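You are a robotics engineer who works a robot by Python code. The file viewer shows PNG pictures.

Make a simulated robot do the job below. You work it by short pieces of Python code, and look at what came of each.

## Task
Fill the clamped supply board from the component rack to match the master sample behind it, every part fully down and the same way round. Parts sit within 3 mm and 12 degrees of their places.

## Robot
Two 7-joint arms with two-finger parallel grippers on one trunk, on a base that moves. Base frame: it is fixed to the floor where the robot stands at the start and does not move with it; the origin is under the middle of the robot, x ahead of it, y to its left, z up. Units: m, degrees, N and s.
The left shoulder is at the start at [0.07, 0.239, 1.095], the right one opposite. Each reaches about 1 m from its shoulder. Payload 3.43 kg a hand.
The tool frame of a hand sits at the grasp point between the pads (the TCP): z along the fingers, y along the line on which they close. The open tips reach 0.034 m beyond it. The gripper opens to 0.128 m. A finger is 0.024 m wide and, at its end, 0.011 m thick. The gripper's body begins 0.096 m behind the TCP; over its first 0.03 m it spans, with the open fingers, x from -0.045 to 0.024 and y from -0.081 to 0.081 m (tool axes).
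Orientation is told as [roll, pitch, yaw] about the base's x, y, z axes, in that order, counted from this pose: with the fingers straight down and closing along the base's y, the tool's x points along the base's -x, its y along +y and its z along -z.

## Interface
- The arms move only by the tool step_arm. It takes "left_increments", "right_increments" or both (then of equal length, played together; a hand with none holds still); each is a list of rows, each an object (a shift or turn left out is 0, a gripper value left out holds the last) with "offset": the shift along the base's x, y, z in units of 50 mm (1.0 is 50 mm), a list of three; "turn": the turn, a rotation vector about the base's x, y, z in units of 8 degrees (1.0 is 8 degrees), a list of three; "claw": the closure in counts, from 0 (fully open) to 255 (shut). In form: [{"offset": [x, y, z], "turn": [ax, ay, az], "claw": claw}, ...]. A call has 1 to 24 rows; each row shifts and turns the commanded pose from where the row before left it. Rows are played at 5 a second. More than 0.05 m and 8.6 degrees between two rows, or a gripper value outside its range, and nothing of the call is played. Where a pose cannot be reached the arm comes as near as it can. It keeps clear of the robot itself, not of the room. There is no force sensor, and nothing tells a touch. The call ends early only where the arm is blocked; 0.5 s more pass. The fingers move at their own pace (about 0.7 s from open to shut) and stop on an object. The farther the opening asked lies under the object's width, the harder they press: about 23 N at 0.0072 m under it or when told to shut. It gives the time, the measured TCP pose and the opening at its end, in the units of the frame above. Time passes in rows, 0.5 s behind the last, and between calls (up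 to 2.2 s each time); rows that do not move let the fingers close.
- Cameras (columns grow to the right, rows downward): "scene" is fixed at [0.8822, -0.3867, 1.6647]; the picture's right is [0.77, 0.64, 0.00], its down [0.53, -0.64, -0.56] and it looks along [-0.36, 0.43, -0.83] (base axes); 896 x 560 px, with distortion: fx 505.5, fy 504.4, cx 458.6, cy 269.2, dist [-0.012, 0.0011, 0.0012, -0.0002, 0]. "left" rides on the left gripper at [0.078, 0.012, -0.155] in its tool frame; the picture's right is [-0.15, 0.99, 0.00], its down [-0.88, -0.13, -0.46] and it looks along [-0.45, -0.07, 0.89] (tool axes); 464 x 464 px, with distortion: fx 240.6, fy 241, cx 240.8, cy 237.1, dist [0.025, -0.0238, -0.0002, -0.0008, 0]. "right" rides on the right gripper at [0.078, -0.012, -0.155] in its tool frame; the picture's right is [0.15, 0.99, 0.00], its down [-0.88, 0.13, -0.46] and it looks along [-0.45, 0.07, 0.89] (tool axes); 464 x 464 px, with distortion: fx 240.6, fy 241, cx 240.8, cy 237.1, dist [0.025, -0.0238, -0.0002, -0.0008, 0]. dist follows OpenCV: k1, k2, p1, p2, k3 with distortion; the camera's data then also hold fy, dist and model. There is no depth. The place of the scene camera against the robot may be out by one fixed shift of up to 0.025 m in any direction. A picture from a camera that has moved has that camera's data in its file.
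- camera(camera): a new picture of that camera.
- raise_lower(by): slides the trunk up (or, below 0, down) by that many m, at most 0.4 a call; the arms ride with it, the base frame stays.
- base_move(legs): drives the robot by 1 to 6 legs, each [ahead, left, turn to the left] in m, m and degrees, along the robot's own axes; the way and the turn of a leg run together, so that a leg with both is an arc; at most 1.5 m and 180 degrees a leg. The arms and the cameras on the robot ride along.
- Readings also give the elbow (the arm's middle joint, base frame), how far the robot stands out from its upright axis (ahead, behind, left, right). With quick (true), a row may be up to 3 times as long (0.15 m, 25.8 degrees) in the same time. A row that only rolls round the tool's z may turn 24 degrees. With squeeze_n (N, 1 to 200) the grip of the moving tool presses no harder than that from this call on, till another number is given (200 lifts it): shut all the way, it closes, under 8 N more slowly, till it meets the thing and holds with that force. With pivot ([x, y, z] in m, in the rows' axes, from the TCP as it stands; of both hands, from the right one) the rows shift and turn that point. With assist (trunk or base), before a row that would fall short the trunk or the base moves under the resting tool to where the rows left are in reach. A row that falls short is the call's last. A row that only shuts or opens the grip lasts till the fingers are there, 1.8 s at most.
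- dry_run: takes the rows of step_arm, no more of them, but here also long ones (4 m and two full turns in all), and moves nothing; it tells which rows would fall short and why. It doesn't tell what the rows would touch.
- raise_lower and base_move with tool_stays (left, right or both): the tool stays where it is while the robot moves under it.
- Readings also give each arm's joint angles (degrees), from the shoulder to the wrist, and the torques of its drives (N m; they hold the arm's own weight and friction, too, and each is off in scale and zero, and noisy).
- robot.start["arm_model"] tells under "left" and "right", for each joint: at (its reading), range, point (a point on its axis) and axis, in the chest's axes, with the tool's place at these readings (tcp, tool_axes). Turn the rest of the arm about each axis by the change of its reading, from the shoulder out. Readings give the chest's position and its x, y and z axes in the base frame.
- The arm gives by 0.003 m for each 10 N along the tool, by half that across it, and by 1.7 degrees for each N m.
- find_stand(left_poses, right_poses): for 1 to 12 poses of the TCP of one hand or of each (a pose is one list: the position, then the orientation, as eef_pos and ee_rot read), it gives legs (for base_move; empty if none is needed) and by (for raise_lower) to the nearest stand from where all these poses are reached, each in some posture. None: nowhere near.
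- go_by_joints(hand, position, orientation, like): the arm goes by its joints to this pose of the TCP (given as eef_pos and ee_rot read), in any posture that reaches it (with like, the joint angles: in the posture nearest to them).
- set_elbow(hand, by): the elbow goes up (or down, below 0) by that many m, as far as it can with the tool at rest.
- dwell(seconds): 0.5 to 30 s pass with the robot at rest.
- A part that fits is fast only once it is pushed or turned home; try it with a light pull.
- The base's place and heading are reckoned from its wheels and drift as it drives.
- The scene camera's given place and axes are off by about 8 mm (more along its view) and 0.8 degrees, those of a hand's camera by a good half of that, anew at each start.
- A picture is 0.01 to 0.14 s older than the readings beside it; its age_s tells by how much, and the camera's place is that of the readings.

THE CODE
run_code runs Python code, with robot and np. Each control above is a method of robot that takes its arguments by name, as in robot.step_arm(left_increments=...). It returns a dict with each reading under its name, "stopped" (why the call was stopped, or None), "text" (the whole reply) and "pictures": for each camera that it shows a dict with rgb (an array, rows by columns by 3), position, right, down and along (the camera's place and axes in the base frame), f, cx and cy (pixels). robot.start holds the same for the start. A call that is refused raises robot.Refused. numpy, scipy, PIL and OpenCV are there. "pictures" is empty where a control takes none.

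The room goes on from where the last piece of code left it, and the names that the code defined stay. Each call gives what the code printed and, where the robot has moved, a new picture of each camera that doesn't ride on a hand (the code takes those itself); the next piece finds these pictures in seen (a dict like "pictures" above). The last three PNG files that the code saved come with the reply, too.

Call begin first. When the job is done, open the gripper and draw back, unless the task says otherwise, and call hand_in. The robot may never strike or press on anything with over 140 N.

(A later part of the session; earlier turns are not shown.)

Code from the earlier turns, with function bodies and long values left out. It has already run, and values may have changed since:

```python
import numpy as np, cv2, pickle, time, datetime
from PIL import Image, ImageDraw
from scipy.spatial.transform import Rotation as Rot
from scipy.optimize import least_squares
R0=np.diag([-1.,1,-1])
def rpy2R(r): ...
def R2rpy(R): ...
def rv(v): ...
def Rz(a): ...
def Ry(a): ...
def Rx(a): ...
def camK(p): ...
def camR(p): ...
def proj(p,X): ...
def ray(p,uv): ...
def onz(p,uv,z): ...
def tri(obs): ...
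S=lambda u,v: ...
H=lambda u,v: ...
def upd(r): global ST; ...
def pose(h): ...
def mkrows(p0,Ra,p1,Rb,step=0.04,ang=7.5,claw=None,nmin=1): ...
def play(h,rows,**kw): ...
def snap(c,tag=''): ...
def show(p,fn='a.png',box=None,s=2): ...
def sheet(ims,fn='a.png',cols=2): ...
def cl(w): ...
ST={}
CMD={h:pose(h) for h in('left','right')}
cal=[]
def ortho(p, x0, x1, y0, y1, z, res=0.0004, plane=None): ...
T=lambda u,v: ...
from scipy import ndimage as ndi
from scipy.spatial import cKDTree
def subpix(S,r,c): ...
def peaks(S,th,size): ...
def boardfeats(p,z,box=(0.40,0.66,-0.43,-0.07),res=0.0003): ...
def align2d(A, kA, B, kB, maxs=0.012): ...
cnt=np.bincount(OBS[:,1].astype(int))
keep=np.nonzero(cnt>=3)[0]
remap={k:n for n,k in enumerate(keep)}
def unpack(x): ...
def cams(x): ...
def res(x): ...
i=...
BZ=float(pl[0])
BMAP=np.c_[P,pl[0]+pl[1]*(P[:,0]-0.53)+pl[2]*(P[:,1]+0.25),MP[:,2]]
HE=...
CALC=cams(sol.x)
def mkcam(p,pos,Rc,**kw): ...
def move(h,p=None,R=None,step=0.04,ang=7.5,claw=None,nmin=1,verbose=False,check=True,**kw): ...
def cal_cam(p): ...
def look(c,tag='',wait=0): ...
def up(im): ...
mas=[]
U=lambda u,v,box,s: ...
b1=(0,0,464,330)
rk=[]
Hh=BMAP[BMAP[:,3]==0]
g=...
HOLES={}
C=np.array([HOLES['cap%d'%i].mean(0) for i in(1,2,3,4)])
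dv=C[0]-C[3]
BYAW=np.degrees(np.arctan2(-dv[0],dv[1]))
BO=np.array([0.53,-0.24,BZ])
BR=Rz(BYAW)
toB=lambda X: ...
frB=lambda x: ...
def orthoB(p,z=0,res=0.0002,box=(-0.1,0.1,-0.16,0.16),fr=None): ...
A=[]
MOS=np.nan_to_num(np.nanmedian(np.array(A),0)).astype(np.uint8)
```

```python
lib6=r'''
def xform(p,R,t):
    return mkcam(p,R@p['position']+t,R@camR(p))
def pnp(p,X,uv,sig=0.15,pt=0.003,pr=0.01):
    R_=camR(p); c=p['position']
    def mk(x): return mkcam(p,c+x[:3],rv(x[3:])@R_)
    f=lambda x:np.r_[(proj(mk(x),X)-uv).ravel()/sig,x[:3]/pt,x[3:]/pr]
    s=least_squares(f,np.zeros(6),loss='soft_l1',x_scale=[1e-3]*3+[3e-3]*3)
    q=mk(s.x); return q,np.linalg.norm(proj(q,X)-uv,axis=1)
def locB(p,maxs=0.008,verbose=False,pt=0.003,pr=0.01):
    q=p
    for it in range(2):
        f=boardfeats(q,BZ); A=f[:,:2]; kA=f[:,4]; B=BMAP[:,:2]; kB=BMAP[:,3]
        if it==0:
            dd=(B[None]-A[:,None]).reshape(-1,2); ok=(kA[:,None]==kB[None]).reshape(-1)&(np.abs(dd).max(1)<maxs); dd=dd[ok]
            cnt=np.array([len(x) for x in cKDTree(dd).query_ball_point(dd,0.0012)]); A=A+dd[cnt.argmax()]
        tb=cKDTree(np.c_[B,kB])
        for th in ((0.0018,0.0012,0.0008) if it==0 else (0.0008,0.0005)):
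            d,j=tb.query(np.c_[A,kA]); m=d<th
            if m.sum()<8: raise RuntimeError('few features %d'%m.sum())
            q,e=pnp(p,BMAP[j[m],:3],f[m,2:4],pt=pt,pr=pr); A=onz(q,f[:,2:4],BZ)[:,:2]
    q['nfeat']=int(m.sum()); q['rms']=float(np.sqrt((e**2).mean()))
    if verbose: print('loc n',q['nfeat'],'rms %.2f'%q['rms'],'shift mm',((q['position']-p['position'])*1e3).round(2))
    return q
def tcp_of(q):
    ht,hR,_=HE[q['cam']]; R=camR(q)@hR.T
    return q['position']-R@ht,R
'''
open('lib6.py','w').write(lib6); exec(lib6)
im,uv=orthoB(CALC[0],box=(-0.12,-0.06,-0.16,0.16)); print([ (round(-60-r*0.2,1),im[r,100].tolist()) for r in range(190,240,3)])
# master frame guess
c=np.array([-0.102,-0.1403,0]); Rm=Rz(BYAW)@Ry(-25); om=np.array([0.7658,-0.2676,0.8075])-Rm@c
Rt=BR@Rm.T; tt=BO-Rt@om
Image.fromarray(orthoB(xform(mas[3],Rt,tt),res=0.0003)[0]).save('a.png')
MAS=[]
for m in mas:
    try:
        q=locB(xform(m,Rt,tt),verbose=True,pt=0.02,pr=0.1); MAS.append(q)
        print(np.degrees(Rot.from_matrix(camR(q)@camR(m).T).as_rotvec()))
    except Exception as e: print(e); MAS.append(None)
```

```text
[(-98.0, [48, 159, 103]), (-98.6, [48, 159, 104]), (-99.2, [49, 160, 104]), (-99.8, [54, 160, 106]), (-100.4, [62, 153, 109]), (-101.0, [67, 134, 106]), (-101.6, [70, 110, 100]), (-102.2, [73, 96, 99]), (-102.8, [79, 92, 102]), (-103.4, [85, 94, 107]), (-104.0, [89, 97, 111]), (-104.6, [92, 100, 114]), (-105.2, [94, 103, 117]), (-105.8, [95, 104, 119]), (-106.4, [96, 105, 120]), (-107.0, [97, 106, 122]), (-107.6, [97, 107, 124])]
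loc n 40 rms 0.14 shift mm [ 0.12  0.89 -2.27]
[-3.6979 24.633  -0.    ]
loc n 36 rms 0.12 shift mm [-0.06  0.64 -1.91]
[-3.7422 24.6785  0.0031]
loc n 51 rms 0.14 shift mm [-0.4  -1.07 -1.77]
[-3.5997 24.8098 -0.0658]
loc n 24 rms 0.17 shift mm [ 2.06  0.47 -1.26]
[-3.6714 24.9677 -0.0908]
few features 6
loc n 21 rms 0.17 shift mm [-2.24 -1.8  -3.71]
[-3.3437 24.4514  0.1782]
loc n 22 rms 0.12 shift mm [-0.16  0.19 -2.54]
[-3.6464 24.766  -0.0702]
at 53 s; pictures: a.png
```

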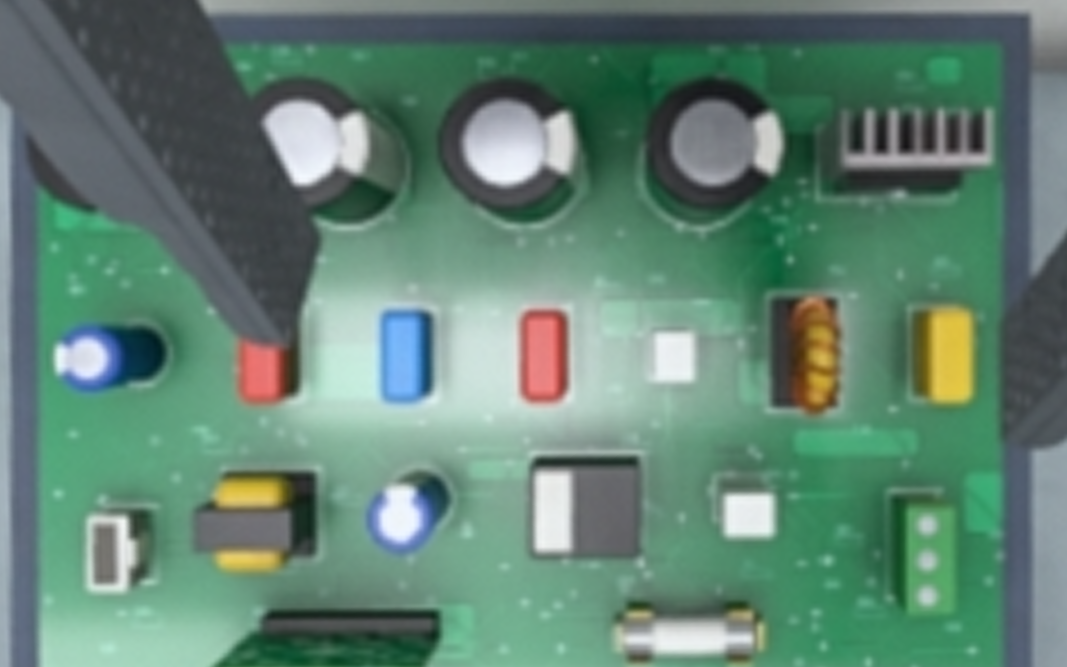

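```python
CEN={k:toB(v).mean(0)*[1,1,0] for k,v in HOLES.items()}
CEN['sink']=np.array([0.0516,-0.10538,0]); CEN['relay']=np.array([-0.04863,-0.0161,0]); CEN['card']=np.array([-0.087,0.055,0]); CEN['fuse']=np.array([-0.087,-0.047,0])
MM=[m for m in MAS if m is not None]
def patch(p,c,z,hw=0.02,res=0.0002,fr=None):
    return orthoB(p,z,res,(c[0]-hw,c[0]+hw,c[1]-hw,c[1]+hw),fr)[0]
tops={'cap3':(0.018,0.018),'cap4':(0.018,0.018),'sink':(0.009,0.02),'el1':(0.008,0.008),'red1':(0.013,0.006),'blue':(0.013,0.006),'red2':(0.013,0.006),'wh1':(0.007,0.007),'tor':(0.008,0.005),'yel':(0.013,0.006),'conn':(0.011,0.007),'trafo':(0.007,0.014),'el2':(0.008,0.008),'relay':(0.013,0.016),'wh2':(0.007,0.007),'term':(0.015,0.007),'card':(0.003,0.028),'fuse':(0.006,0.016)}
ims=[];HT={}
for k,(a,b) in tops.items():
    c=CEN[k]; zs=np.arange(0.005,0.065,0.0005); cost=[]
    for z in zs:
        A=np.array([orthoB(m,z,0.0005,(c[0]-a,c[0]+a,c[1]-b,c[1]+b))[0] for m in MM],float)
        cost.append(np.sort(np.abs(A-np.median(A,0)).mean((1,2,3)))[:5].mean())
    z=zs[np.argmin(cost)]; HT[k]=z
    im=Image.fromarray(np.median([patch(m,c,z,0.03) for m in MM],0).astype(np.uint8)); d=ImageDraw.Draw(im); d.text((3,3),'%s %.1f'%(k,z*1e3),fill='yellow')
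    for t in range(0,300,25): d.line([t,146,t,154],fill='red'); d.line([146,t,154,t],fill='red')
    ims.append(im)
print({k:round(v*1e3,1) for k,v in HT.items()}); sheet(ims,'a.png',6)
```

```text
{'cap3': np.float64(50.0), 'cap4': np.float64(49.0), 'sink': np.float64(35.5), 'el1': np.float64(5.0), 'red1': np.float64(25.5), 'blue': np.float64(19.5), 'red2': np.float64(19.5), 'wh1': np.float64(25.5), 'tor': np.float64(32.5), 'yel': np.float64(19.5), 'conn': np.float64(14.0), 'trafo': np.float64(24.0), 'el2': np.float64(32.0), 'relay': np.float64(20.0), 'wh2': np.float64(25.5), 'term': np.float64(18.5), 'card': np.float64(13.0), 'fuse': np.float64(12.5)}
at 53 s; pictures: a.png
```

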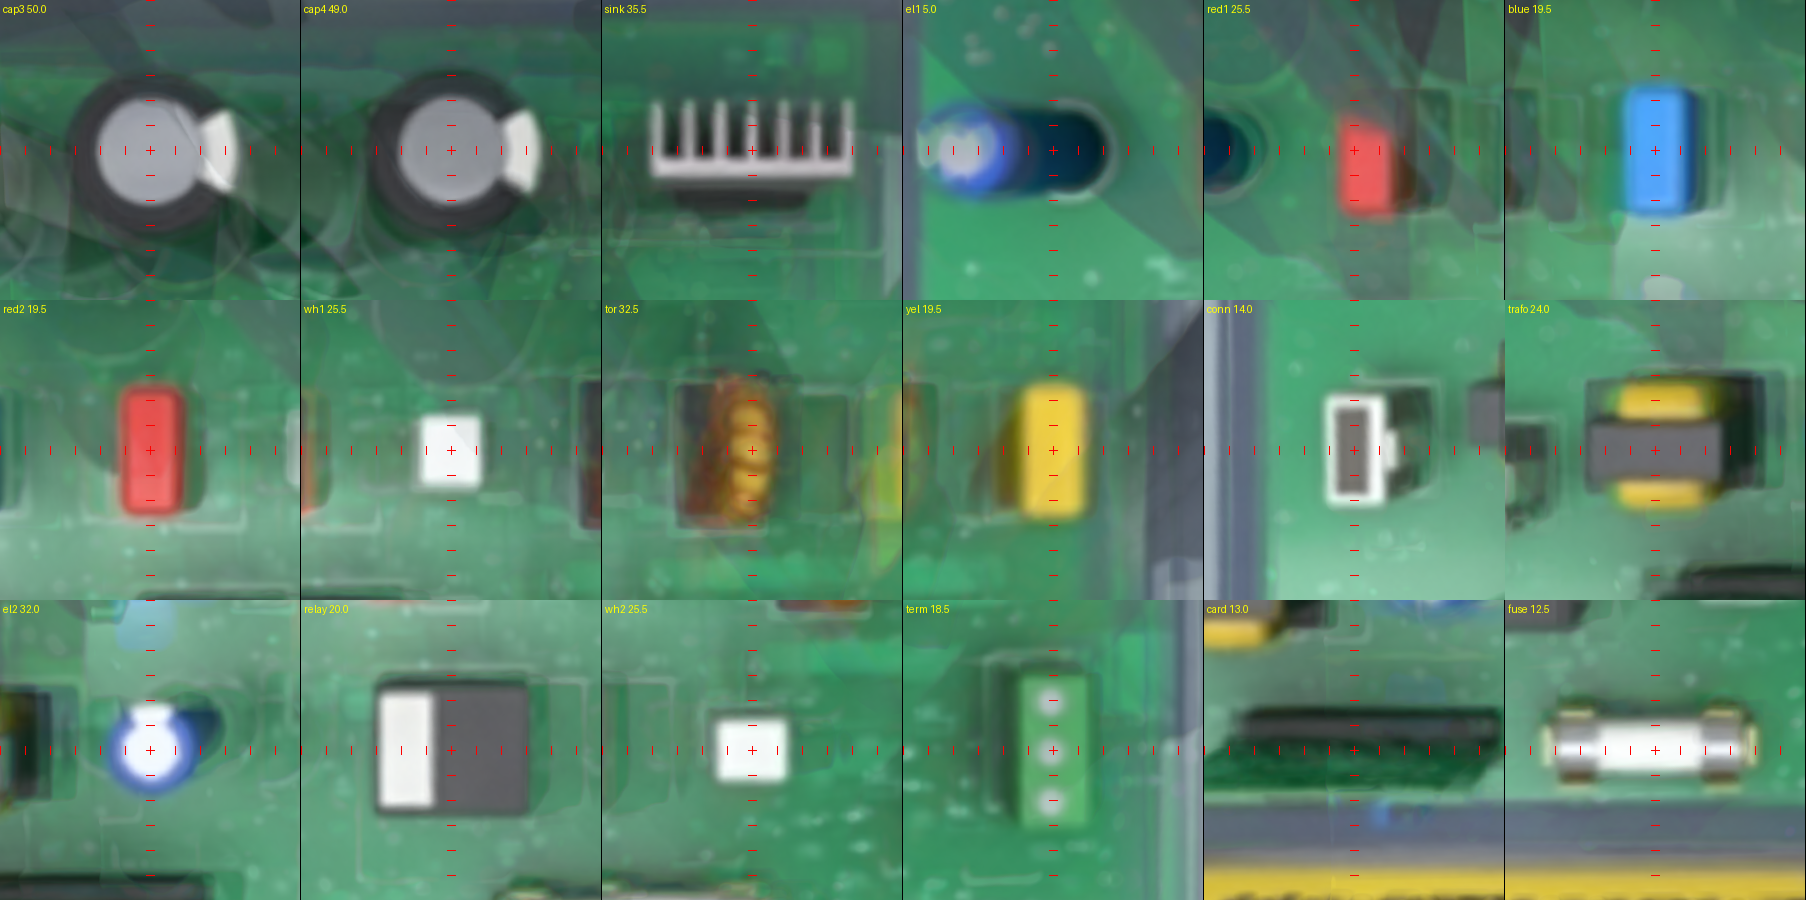

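```python
move('right',[0.55,-0.10,0.99],rpy2R([0,0,0]))
move('right',[0.55,-0.24,0.88],rpy2R([0,0,BYAW]),claw=cl(0.03))
def meas(h='right',verbose=False):
    q=locB(look(h,'meas')); t,R=tcp_of(q); q['ttcp']=(t,R); return q,t,R
q,t0,R_=meas(); show(q,'a.png',s=3)
print(t0-CMD['right'][0], ST['right_opening'])
for d in [(0.5,0,0),(0.5,0,0),(0.5,0,0),(-0.5,0,0),(-0.5,0,0),(-0.5,0,0),(0,0.5,0),(0,0.5,0),(0,0.5,0),(0,-0.5,0),(0,-0.5,0),(0,-0.5,0),(0,0,-1),(0,0,-1),(0,0,-5),(0,0,2),(0,0,5)]:
    move('right',CMD['right'][0]+np.array(d)*1e-3); q,t,R=meas()
    print(d,'true step',((t-t0)*1e3).round(2),'true-cmd',((t-CMD['right'][0])*1e3).round(2),'read-true',((pose('right')[0]-t)*1e3).round(2),q['nfeat'],round(q['rms'],2)); t0=t
```

```text
[-0.     -0.0019  0.0002] 0.0306
(0.5, 0, 0) true step [ 0.09 -0.19  1.23] true-cmd [-0.43 -2.12  1.42] read-true [ 1.33  0.72 -0.52] 119 0.12
(0.5, 0, 0) true step [ 0.74 -0.92  0.4 ] true-cmd [-0.19 -3.04  1.83] read-true [ 0.89  0.54 -0.53] 118 0.11
(0.5, 0, 0) true step [ 0.16 -0.22  0.05] true-cmd [-0.52 -3.26  1.88] read-true [ 0.82  0.66 -0.48] 112 0.1
(-0.5, 0, 0) true step [-0.48 -0.69  0.09] true-cmd [-0.51 -3.95  1.97] read-true [ 1.11 -0.05  1.33] 117 0.12
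(-0.5, 0, 0) true step [-0.57  0.13  0.23] true-cmd [-0.57 -3.83  2.2 ] read-true [1.17 0.13 1.3 ] 115 0.12
(-0.5, 0, 0) true step [-0.46  0.63 -0.42] true-cmd [-0.54 -3.19  1.78] read-true [ 0.54 -0.21  0.62] 118 0.12
(0, 0.5, 0) true step [-0.55  0.52 -0.24] true-cmd [-1.09 -3.17  1.55] read-true [-0.21  0.37  0.55] 118 0.13
(0, 0.5, 0) true step [-0.15  0.16  0.17] true-cmd [-1.23 -3.51  1.72] read-true [-0.17  0.31  0.48] 117 0.12
(0, 0.5, 0) true step [ 0.32  1.01 -0.52] true-cmd [-0.91 -3.    1.2 ] read-true [ 0.61  0.9  -0.2 ] 116 0.12
(0, -0.5, 0) true step [ 0.16 -1.45  0.04] true-cmd [-0.75 -3.95  1.24] read-true [ 0.85  0.25 -0.14] 117 0.12
(0, -0.5, 0) true step [0.27 0.13 0.1 ] true-cmd [-0.49 -3.31  1.34] read-true [ 0.79  0.31 -0.14] 112 0.11
(0, -0.5, 0) true step [-0.    0.    0.04] true-cmd [-0.49 -2.81  1.38] read-true [ 0.79  0.31 -0.08] 112 0.11
(0, 0, -1) true step [-0.48 -0.54 -0.54] true-cmd [-0.97 -3.35  1.84] read-true [ 0.77  0.15 -0.14] 116 0.12
(0, 0, -1) true step [-1.41 -0.3  -0.94] true-cmd [-2.37 -3.65  1.9 ] read-true [ 0.17  0.55 -0.5 ] 115 0.11
(0, 0, -5) true step [ 0.19 -0.22 -3.99] true-cmd [-2.19 -3.87  2.92] read-true [ 1.39  0.97 -0.42] 115 0.11
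(0, 0, 2) true step [0.32 1.26 0.84] true-cmd [-1.87 -2.61  1.75] read-true [0.07 1.01 0.45] 114 0.11
(0, 0, 5) true step [ 0.05 -0.23  4.52] true-cmd [-1.82 -2.84  1.27] read-true [ 1.52 -0.26  0.33] 116 0.11
at 66 s; pictures: scene, a.png
```

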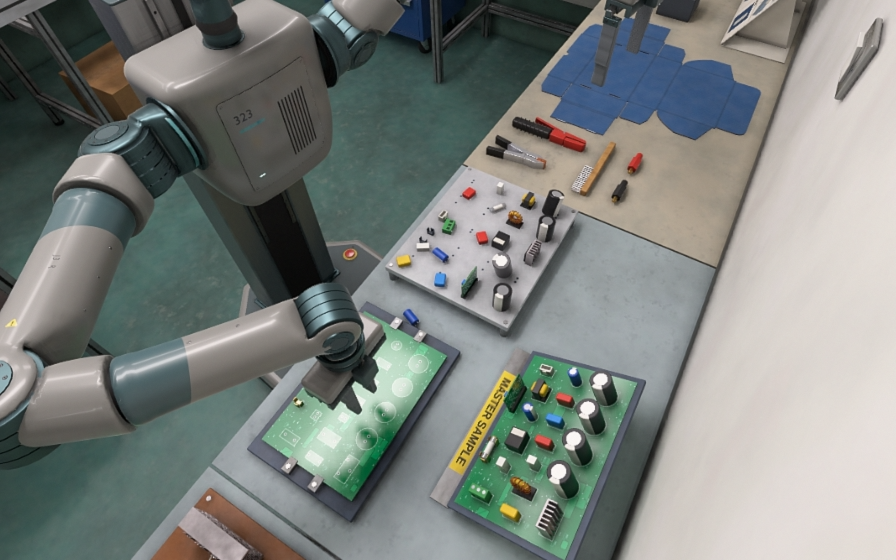

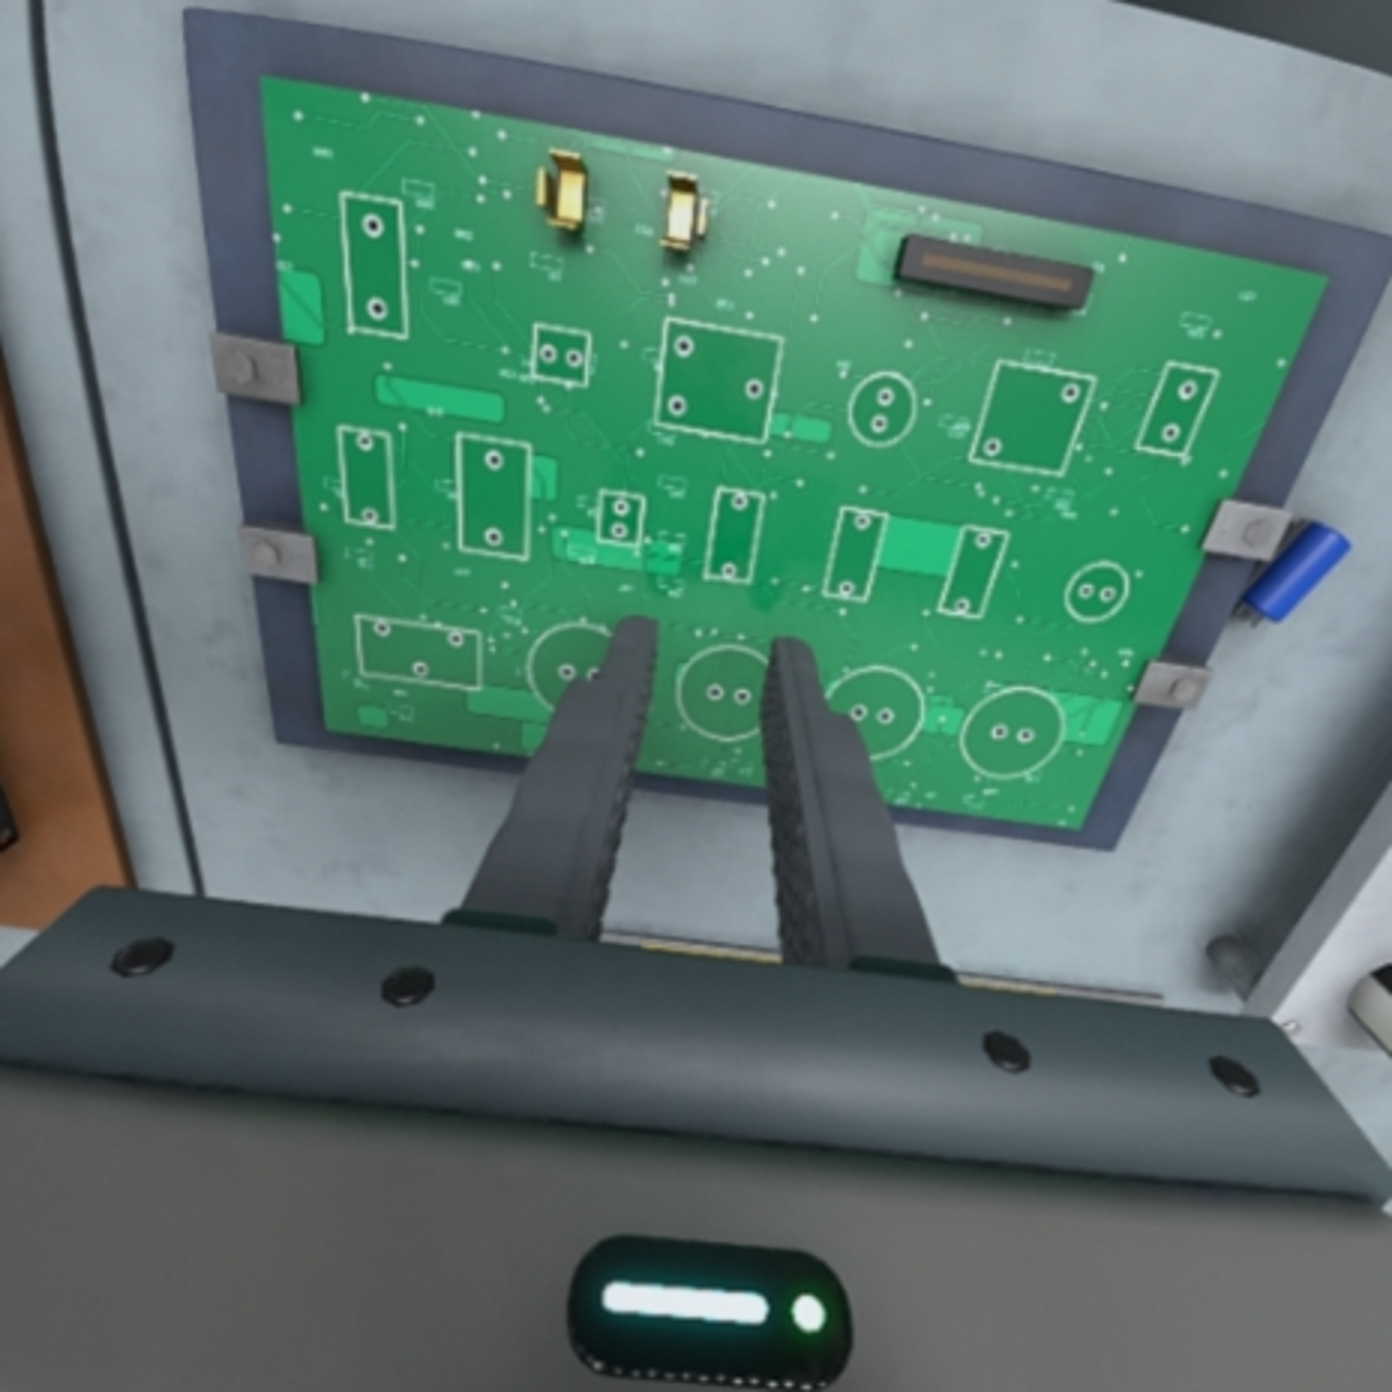

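```python
rk0=locB(rk[0],verbose=True)
for n,a,b,c in [('hole',(594,446),(975,497),(825,695)),('hole',(212,632),(623,695),(415,938)),('hole',(573,633),(996,698),(829,942)),('capA top',(57,253),None,(226,490)),('capB top',(271,227),(661,271),(472,458)),('capC',(631,298),(1053,350),(893,555)),('card top L',(711,411),(1144,468),(985,694)),('card top R',(865,411),(1311,470),(1175,695)),('screw',(888,970),(1390,1047),None),('el table',(1022,712),(1426,775),(1315,1005))]:
    print(n,*tri([(p,U(*x,b1,3.5)) for p,x in zip([rk0,rk[1],rk[2]],(a,b,c)) if x is not None]))
```

```text
loc n 49 rms 0.12 shift mm [-1.26 -2.25 -0.79]
hole [0.5397 0.1241 0.8203] [1.5166 1.4844 0.5403]
hole [0.4504 0.2436 0.8197] [1.7769 1.692  0.5601]
hole [0.4692 0.1138 0.8203] [1.5637 1.5025 0.7536]
capA top [0.5692 0.3356 0.8652] [0.5025 0.5692]
capB top [0.5906 0.2533 0.8736] [1.7289 1.78   0.046 ]
capC [0.58   0.1101 0.8746] [1.3972 1.6242 0.7555]
card top L [0.5459 0.0754 0.861 ] [1.4912 2.1382 1.9945]
card top R [0.5534 0.0198 0.8639] [1.5078 1.594  0.7212]
screw [ 0.3886 -0.0082  0.8223] [2.1893 2.2481]
el table [ 0.4702 -0.0575  0.7825] [1.1777 1.2412 0.8119]
at 66 s; pictures: none, as the robot has not moved
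```

```python
move('right',[0.52,-0.15,0.96],rpy2R([0,0,BYAW]),claw=0)
rk2=[]
for P_,o in [([0.50,-0.04,0.945],[0,0,8]),([0.50,0.07,0.945],[0,0,8]),([0.49,0.20,0.945],[0,0,8]),([0.58,0.22,0.945],[0,0,8]),([0.59,0.08,0.945],[0,0,8]),([0.48,0.10,0.945],[0,0,-82]),([0.46,0.20,0.945],[0,0,-82]),([0.48,0.0,0.945],[0,0,-82]),
             ([0.45,0.0,0.945],[0,0,-172]),([0.44,0.10,0.945],[0,0,-172]),([0.43,0.22,0.945],[0,0,-172])]:
    move('right',P_,rpy2R(o),ang=8); rk2.append(look('right','rack'))
    print(ST['right_joint angles'])
sheet([up(show(m,None,(0,0,464,330),1.3)) for m in rk2],'a.png',3)
```

```text
[105.9, 23.2, -94.9, 114.1, -76.2, 85.7, -98.3]
[106.1, 8.2, -94.7, 103.2, -75.0, 84.3, -94.5]
[105.1, -8.8, -93.2, 85.7, -74.7, 85.8, -94.6]
[102.6, -13.6, -94.0, 64.0, -75.9, 89.2, -111.0]
[103.5, 5.7, -95.4, 85.4, -76.4, 87.2, -109.4]
[113.2, 3.3, -102.1, 102.8, -69.2, 75.5, -3.5]
[112.8, -9.9, -100.3, 90.4, -67.1, 76.8, -2.3]
[114.4, 16.6, -104.0, 113.9, -71.0, 75.0, -6.0]
[126.1, 13.1, -115.5, 119.0, -63.9, 61.5, 83.5]
[124.4, 0.4, -111.1, 109.4, -60.8, 62.5, 87.2]
[122.1, -14.5, -107.8, 91.8, -57.0, 66.3, 86.3]
at 86 s; pictures: scene, a.png
```

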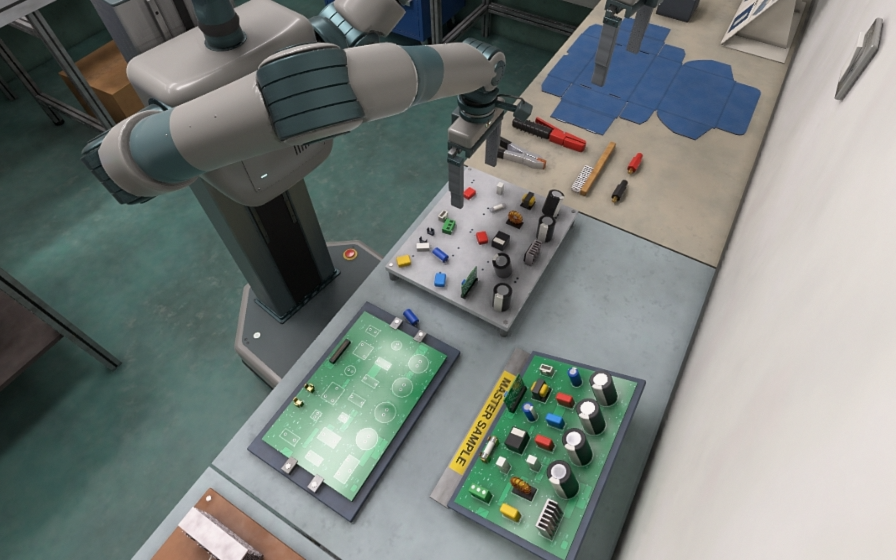

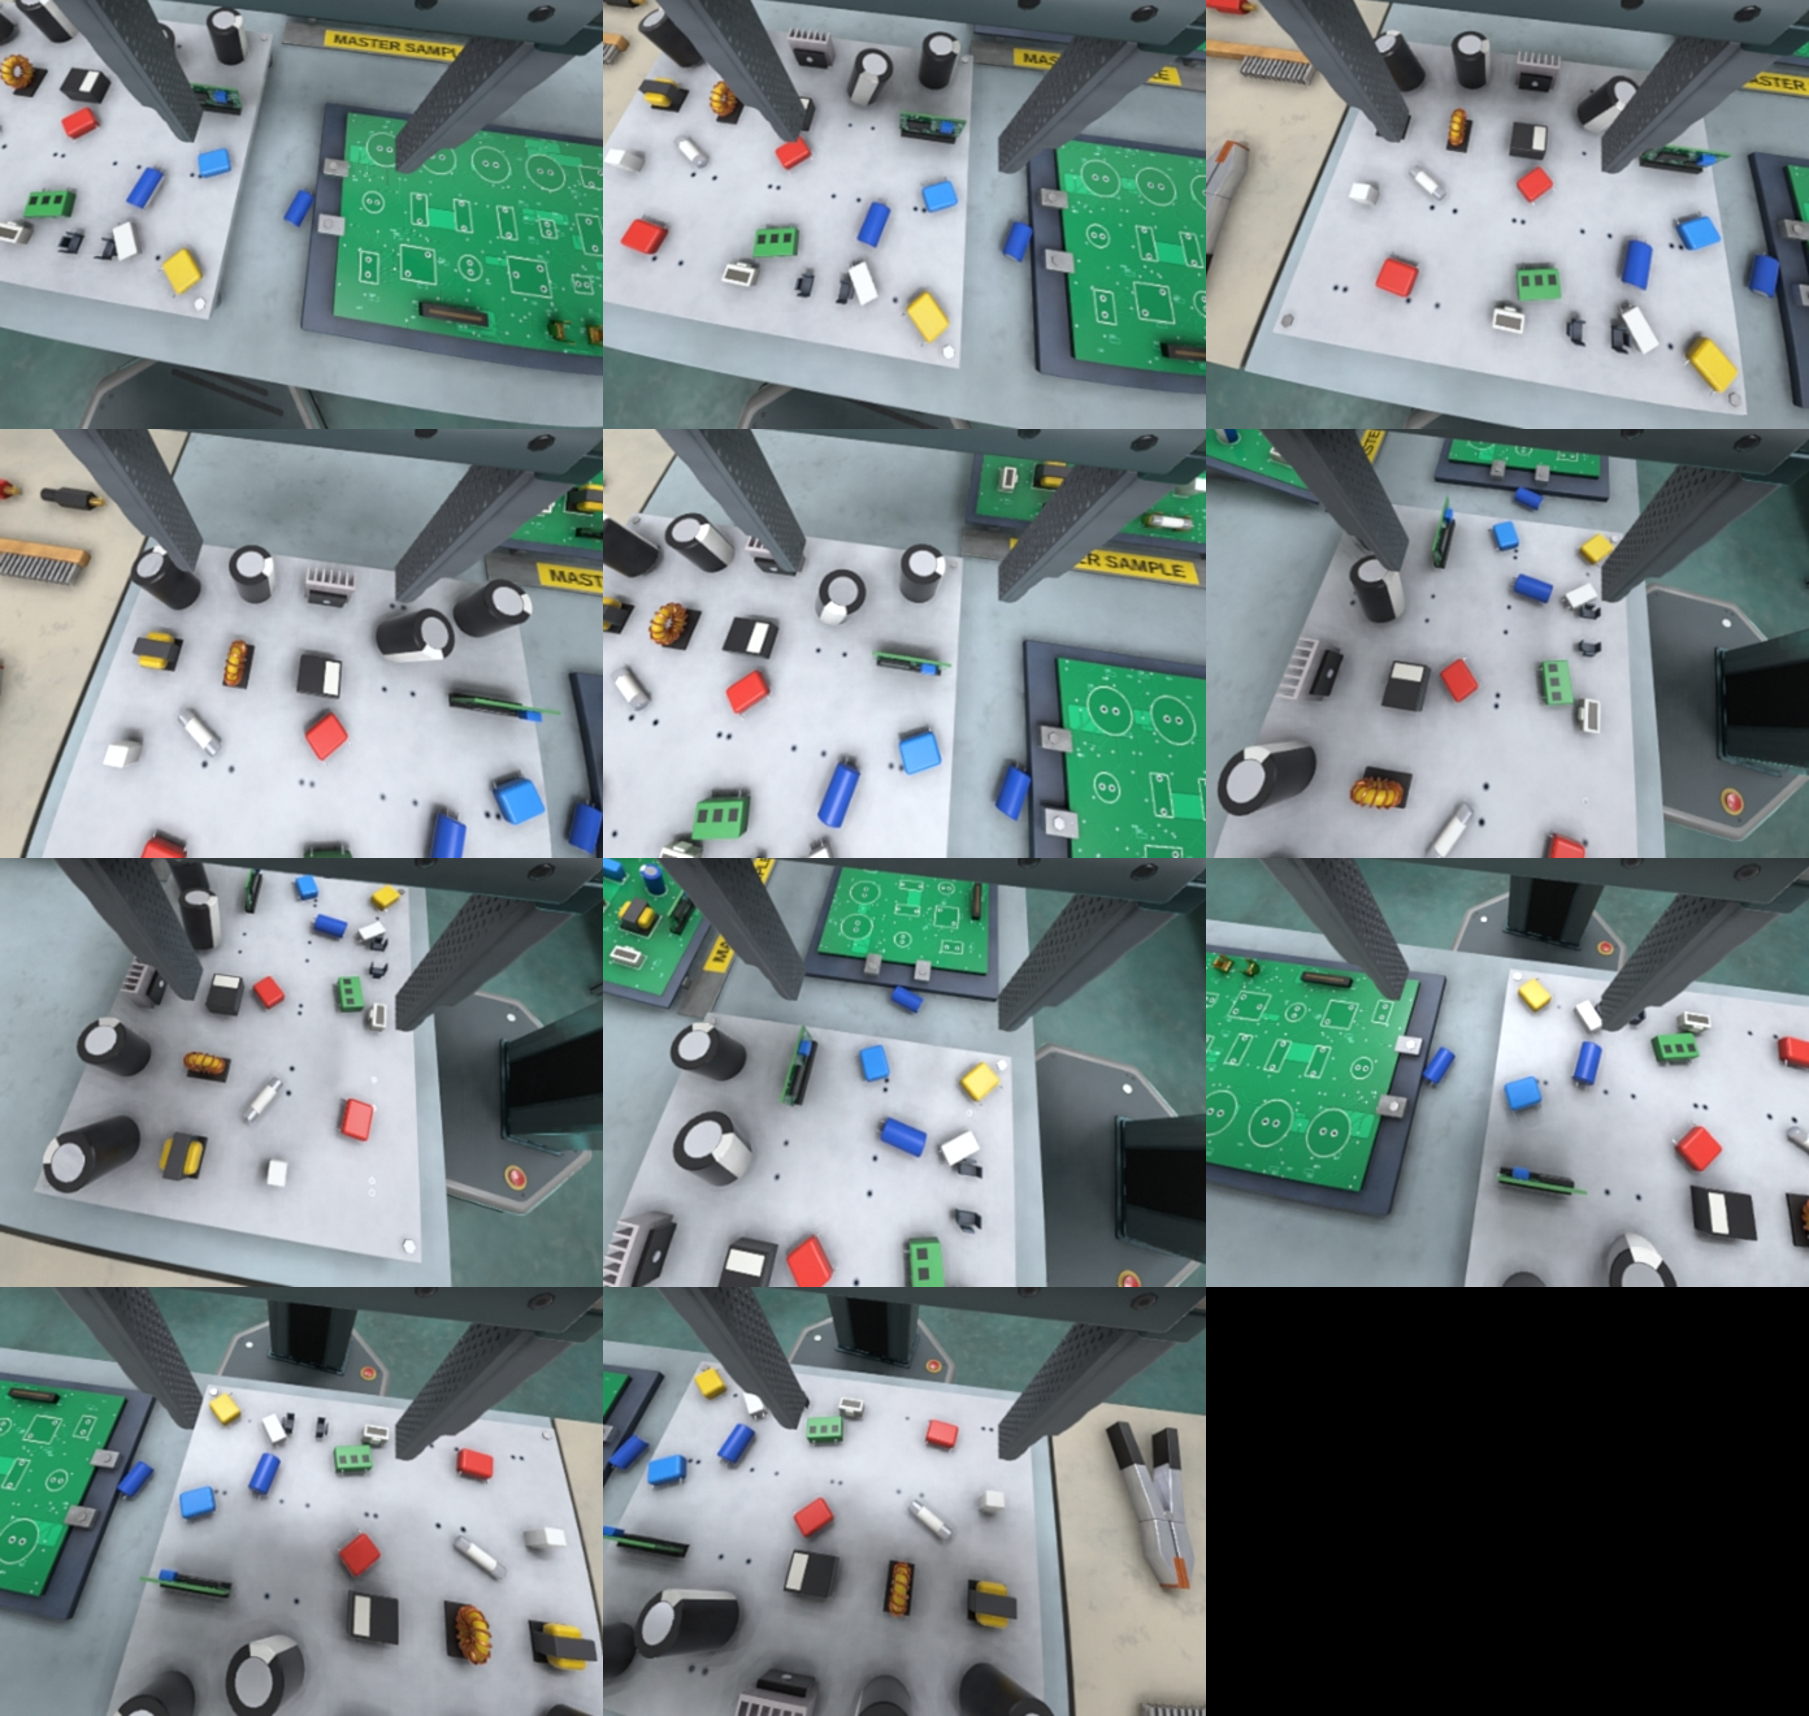

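```python
lib7=r'''
def rackfeats(p,z,box=(0.33,0.66,-0.04,0.36),res=0.0004):
    im,uv=ortho(p,*box,z,res); g=im.astype(np.float32).mean(-1)
    n=10; yy,xx=np.mgrid[-n:n+1,-n:n+1]*res*1e3; rr=np.hypot(xx,yy)
    tp=-ndi.gaussian_filter((rr<1.5).astype(np.float32),0.6/res/1e3)
    S=np.pad(cv2.matchTemplate(g,tp,cv2.TM_CCOEFF_NORMED),n); A=np.pad(cv2.matchTemplate(g,tp-tp.mean(),cv2.TM_CCORR),n)/((tp-tp.mean())**2).sum()
    out=[]
    for r,c,s in peaks(S,0.85,9):
        if A[int(r),int(c)]<30: continue
        X=np.array([box[1]-r*res,box[3]-c*res,z]); u=proj(p,X)
        if 4<u[0]<459 and 4<u[1]<300: out.append([X[0],X[1],u[0],u[1],2,s])
    return np.array(out).reshape(-1,6)
'''
open('lib7.py','w').write(lib7); exec(lib7)
RP=rk+rk2; RF=[rackfeats(p,0.820) for p in RP]; print([len(f) for f in RF])
RM=RF[5][:,:2].copy(); RO=[]
for i,f in enumerate(RF):
    A=f[:,:2]; dd=(RM[None]-A[:,None]).reshape(-1,2); dd=dd[np.abs(dd).max(1)<0.005]
    cnt=np.array([len(x) for x in cKDTree(dd).query_ball_point(dd,0.0012)]); A=A+dd[cKDTree(dd).query_ball_point(dd[cnt.argmax()],0.0012)].mean(0)
    d,j=cKDTree(RM).query(A)
    for k in range(len(f)):
        if d[k]<0.002: RO.append((i,j[k],*f[k,2:4]))
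        else: RM=np.r_[RM,A[k:k+1]]; RO.append((i,len(RM)-1,*f[k,2:4]))
RO=np.array(RO); cnt=np.bincount(RO[:,1].astype(int)); keep=np.nonzero(cnt>=3)[0]; remap={k:n for n,k in enumerate(keep)}
RO=np.array([[o[0],remap[int(o[1])],o[2],o[3]] for o in RO if int(o[1]) in remap]); RM=RM[keep]; print(len(RM),cnt[keep])
BOB={}
for i,p in enumerate(RP):
    try:
        q=locB(p); f=boardfeats(q,BZ); d,j=cKDTree(BMAP[:,[0,1,3]]).query(f[:,[0,1,4]]); m=d<0.0006
        if m.sum()>=12: BOB[i]=(BMAP[j[m],:3],f[m,2:4])
    except Exception as e: pass
print({i:len(v[0]) for i,v in BOB.items()})
ri=RO[:,0].astype(int); rj=RO[:,1].astype(int); n=len(RP)
def rcams(x):
    out=[]
    for i,c in enumerate(RP):
        d=x[1+6*i:7+6*i]; t,R=c['tcp']; out.append(cal_cam({**c,'tcp':(t+d[:3],rv(d[3:])@R)}))
    return out
def rres(x):
    X=np.c_[x[1+6*n:].reshape(-1,2),np.full(len(RM),x[0])]; r=[]
    for i,c in enumerate(rcams(x)):
        r.append((proj(c,X[rj[ri==i]])-RO[ri==i,2:]).ravel()/0.12)
        if i in BOB: r.append((proj(c,BOB[i][0])-BOB[i][1]).ravel()/0.15)
    d=x[1:1+6*n].reshape(n,6)
    return np.r_[np.concatenate(r),(d[:,:3]/0.001).ravel(),(d[:,3:]/0.0015).ravel()]
s=least_squares(rres,np.r_[0.82,np.zeros(6*n),RM.ravel()],loss='soft_l1',x_scale='jac',max_nfev=30)
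RZ=s.x[0]; RMAP=np.c_[s.x[1+6*n:].reshape(-1,2),np.full(len(RM),RZ)]; RC=rcams(s.x); print('RZ',RZ,'med',np.median(abs(s.fun)))
print(np.c_[s.x[1:1+6*n].reshape(n,6)[:,:3]*1e3,np.degrees(s.x[1:1+6*n].reshape(n,6)[:,3:])].round(2))
print((toB(RMAP)*1e3).round(1)[:,:2].tolist())
A=[]
for c in RC:
    im,uv=orthoB(c,RZ-BZ+0.012,0.00025,(-0.12,0.18,0.23,0.59)); im=im.astype(float); ok=(uv.min(-1)>2)&(uv[...,0]<461)&(uv[...,1]<300); im[~ok]=np.nan; A.append(im)
Image.fromarray(np.nan_to_num(np.nanmedian(np.array(A),0)).astype(np.uint8)).save('a.png')
```

```text
[11, 13, 9, 6, 11, 12, 9, 10, 11, 10, 5, 11, 12, 15]
Traceback (most recent call last):
  File "code22", line 20, in <module>
    cnt=np.array([len(x) for x in cKDTree(dd).query_ball_point(dd,0.0012)]); A=A+dd[cKDTree(dd).query_ball_point(dd[cnt.argmax()],0.0012)].mean(0)
                                                                                                                    ~~~~~~~~~~^^
ValueError: attempt to get argmax of an empty sequence
at 86 s; pictures: none, as the robot has not moved
```

```python
print(i)
for f in RF: print((toB(np.c_[f[:,:2],np.zeros(len(f))])[:,:2]*1e3).round(0).astype(int).tolist())
```

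```text
8
[[63, 338], [63, 361], [-8, 287], [-8, 338], [-8, 361], [-8, 412], [-8, 420], [-8, 472], [-8, 492], [-80, 295], [-80, 470]]
[[64, 335], [64, 358], [-7, 284], [-7, 335], [-7, 358], [-7, 409], [-7, 417], [-7, 469], [-7, 489], [-79, 292], [-78, 468], [-78, 541], [-78, 549]]
[[62, 337], [62, 360], [-9, 286], [-9, 337], [-9, 360], [-9, 411], [-9, 418], [-9, 470], [-9, 490]]
[[-9, 290], [-9, 341], [-9, 364], [-9, 415], [-8, 422], [-80, 297]]
[[63, 339], [62, 362], [-9, 288], [-9, 339], [-9, 362], [-9, 413], [-9, 421], [-9, 473], [-9, 493], [-80, 296], [-80, 472]]
[[63, 360], [-8, 286], [-8, 337], [-8, 360], [-8, 411], [-8, 419], [-8, 471], [-8, 491], [-79, 294], [-79, 469], [-79, 543], [-79, 551]]
[[61, 335], [61, 358], [-10, 284], [-11, 335], [-11, 358], [-11, 409], [-11, 417], [-11, 469], [-11, 490]]
[[62, 339], [62, 362], [-9, 288], [-9, 339], [-9, 362], [-9, 414], [-9, 421], [-9, 474], [-9, 494], [-81, 473]]
[[129, 352], [58, 335], [58, 358], [-14, 284], [-14, 335], [-14, 358], [-14, 409], [-14, 417], [-13, 469], [-13, 490], [-85, 292]]
[[58, 334], [58, 357], [-14, 282], [-14, 333], [-14, 357], [-14, 408], [-14, 416], [-14, 468], [-14, 488], [-85, 290]]
[[58, 338], [58, 361], [-13, 287], [-13, 338], [-13, 361]]
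[[55, 345], [55, 368], [-16, 294], [-16, 345], [-16, 368], [-16, 419], [-16, 427], [-16, 479], [-16, 500], [-88, 302], [-88, 478]]
[[57, 342], [57, 365], [-15, 291], [-15, 342], [-15, 366], [-15, 417], [-15, 424], [-15, 477], [-15, 497], [-86, 299], [-86, 549], [-86, 557]]
[[128, 348], [128, 358], [57, 341], [57, 364], [-15, 290], [-15, 341], [-15, 364], [-15, 415], [-15, 423], [-15, 475], [-14, 495], [-86, 298], [-86, 474], [-86, 548], [-86, 555]]
at 86 s; pictures: none, as the robot has not moved
```

```python
def TR(yaw,tilt=0):
    # tilt>0: camera side goes up ; tilt<0: camera side goes down
    return Rz(yaw)@Ry(tilt)@R0
cal2=[]
move('right',[0.50,0.0,0.97])
move('right',[0.50,-0.24,0.92])
for P_,y,t in [([0.50,-0.24,0.89],-172,0),([0.52,-0.24,0.89],-172,40),([0.52,-0.24,0.89],-220,0),([0.53,-0.22,0.89],-262,0),([0.53,-0.22,0.88],-262,-45),([0.53,-0.24,0.89],-200,0),([0.53,-0.24,0.89],-130,0),([0.53,-0.26,0.89],-82,0),([0.53,-0.24,0.89],-82,35),([0.53,-0.24,0.89],-40,0),([0.55,-0.24,0.88],8,-45),([0.55,-0.24,0.89],8,0)]:
    try:
        move('right',P_,TR(y,t),ang=8); cal2.append(look('right','cal')); print(y,t,ST['right_joint angles'],ST['right_elbow'])
    except RuntimeError as e: print(y,t,e)
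sheet([c['rgb'] for c in cal2],'a.png',4)
```

```text
-172 0 [121.9, 45.3, -125.6, 123.7, -77.6, 68.6, 61.3] [0.3526, -0.5281, 1.2496]
-172 40 right hand would fall short: row 5 (row 5: joint 4 at its end (1 is at the shoulder); short by 0.001 m and 4.0 degrees; the last pose is in reach with the trunk moved by 0.1 m; with assist the robot looks for a place from which the rows are in reach)
-220 0 [120.9, 44.4, -125.6, 119.7, -76.7, 68.4, 106.1] [0.359, -0.5191, 1.2471]
-262 0 [119.5, 41.5, -124.3, 117.9, -76.2, 68.3, 149.3] [0.3775, -0.501, 1.2466]
-262 -45 [99.1, 61.9, -109.6, 108.8, -46.8, 54.7, 109.7] [0.2997, -0.605, 1.1221]
-200 0 [113.0, 46.9, -114.9, 118.2, -79.7, 75.9, 86.7] [0.3657, -0.5329, 1.2035]
-130 0 [109.7, 47.7, -110.5, 118.0, -81.0, 78.9, 17.1] [0.3667, -0.5349, 1.1883]
-82 0 [108.2, 50.3, -108.5, 117.7, -81.8, 80.9, -33.2] [0.3591, -0.5492, 1.1807]
-82 35 [96.7, 62.3, -100.1, 110.7, -59.4, 63.9, -58.1] [0.2973, -0.6043, 1.1156]
-40 0 [105.4, 48.7, -105.1, 118.3, -82.8, 82.0, -72.3] [0.3658, -0.5393, 1.1714]
8 -45 [100.8, 58.1, -113.1, 143.4, -144.6, 72.1, -89.8] [0.3195, -0.5861, 1.1289]
8 0 [111.3, 45.9, -113.3, 114.3, -79.6, 77.0, -123.8] [0.3757, -0.5267, 1.2018]
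at 111 s; pictures: scene, a.png
```

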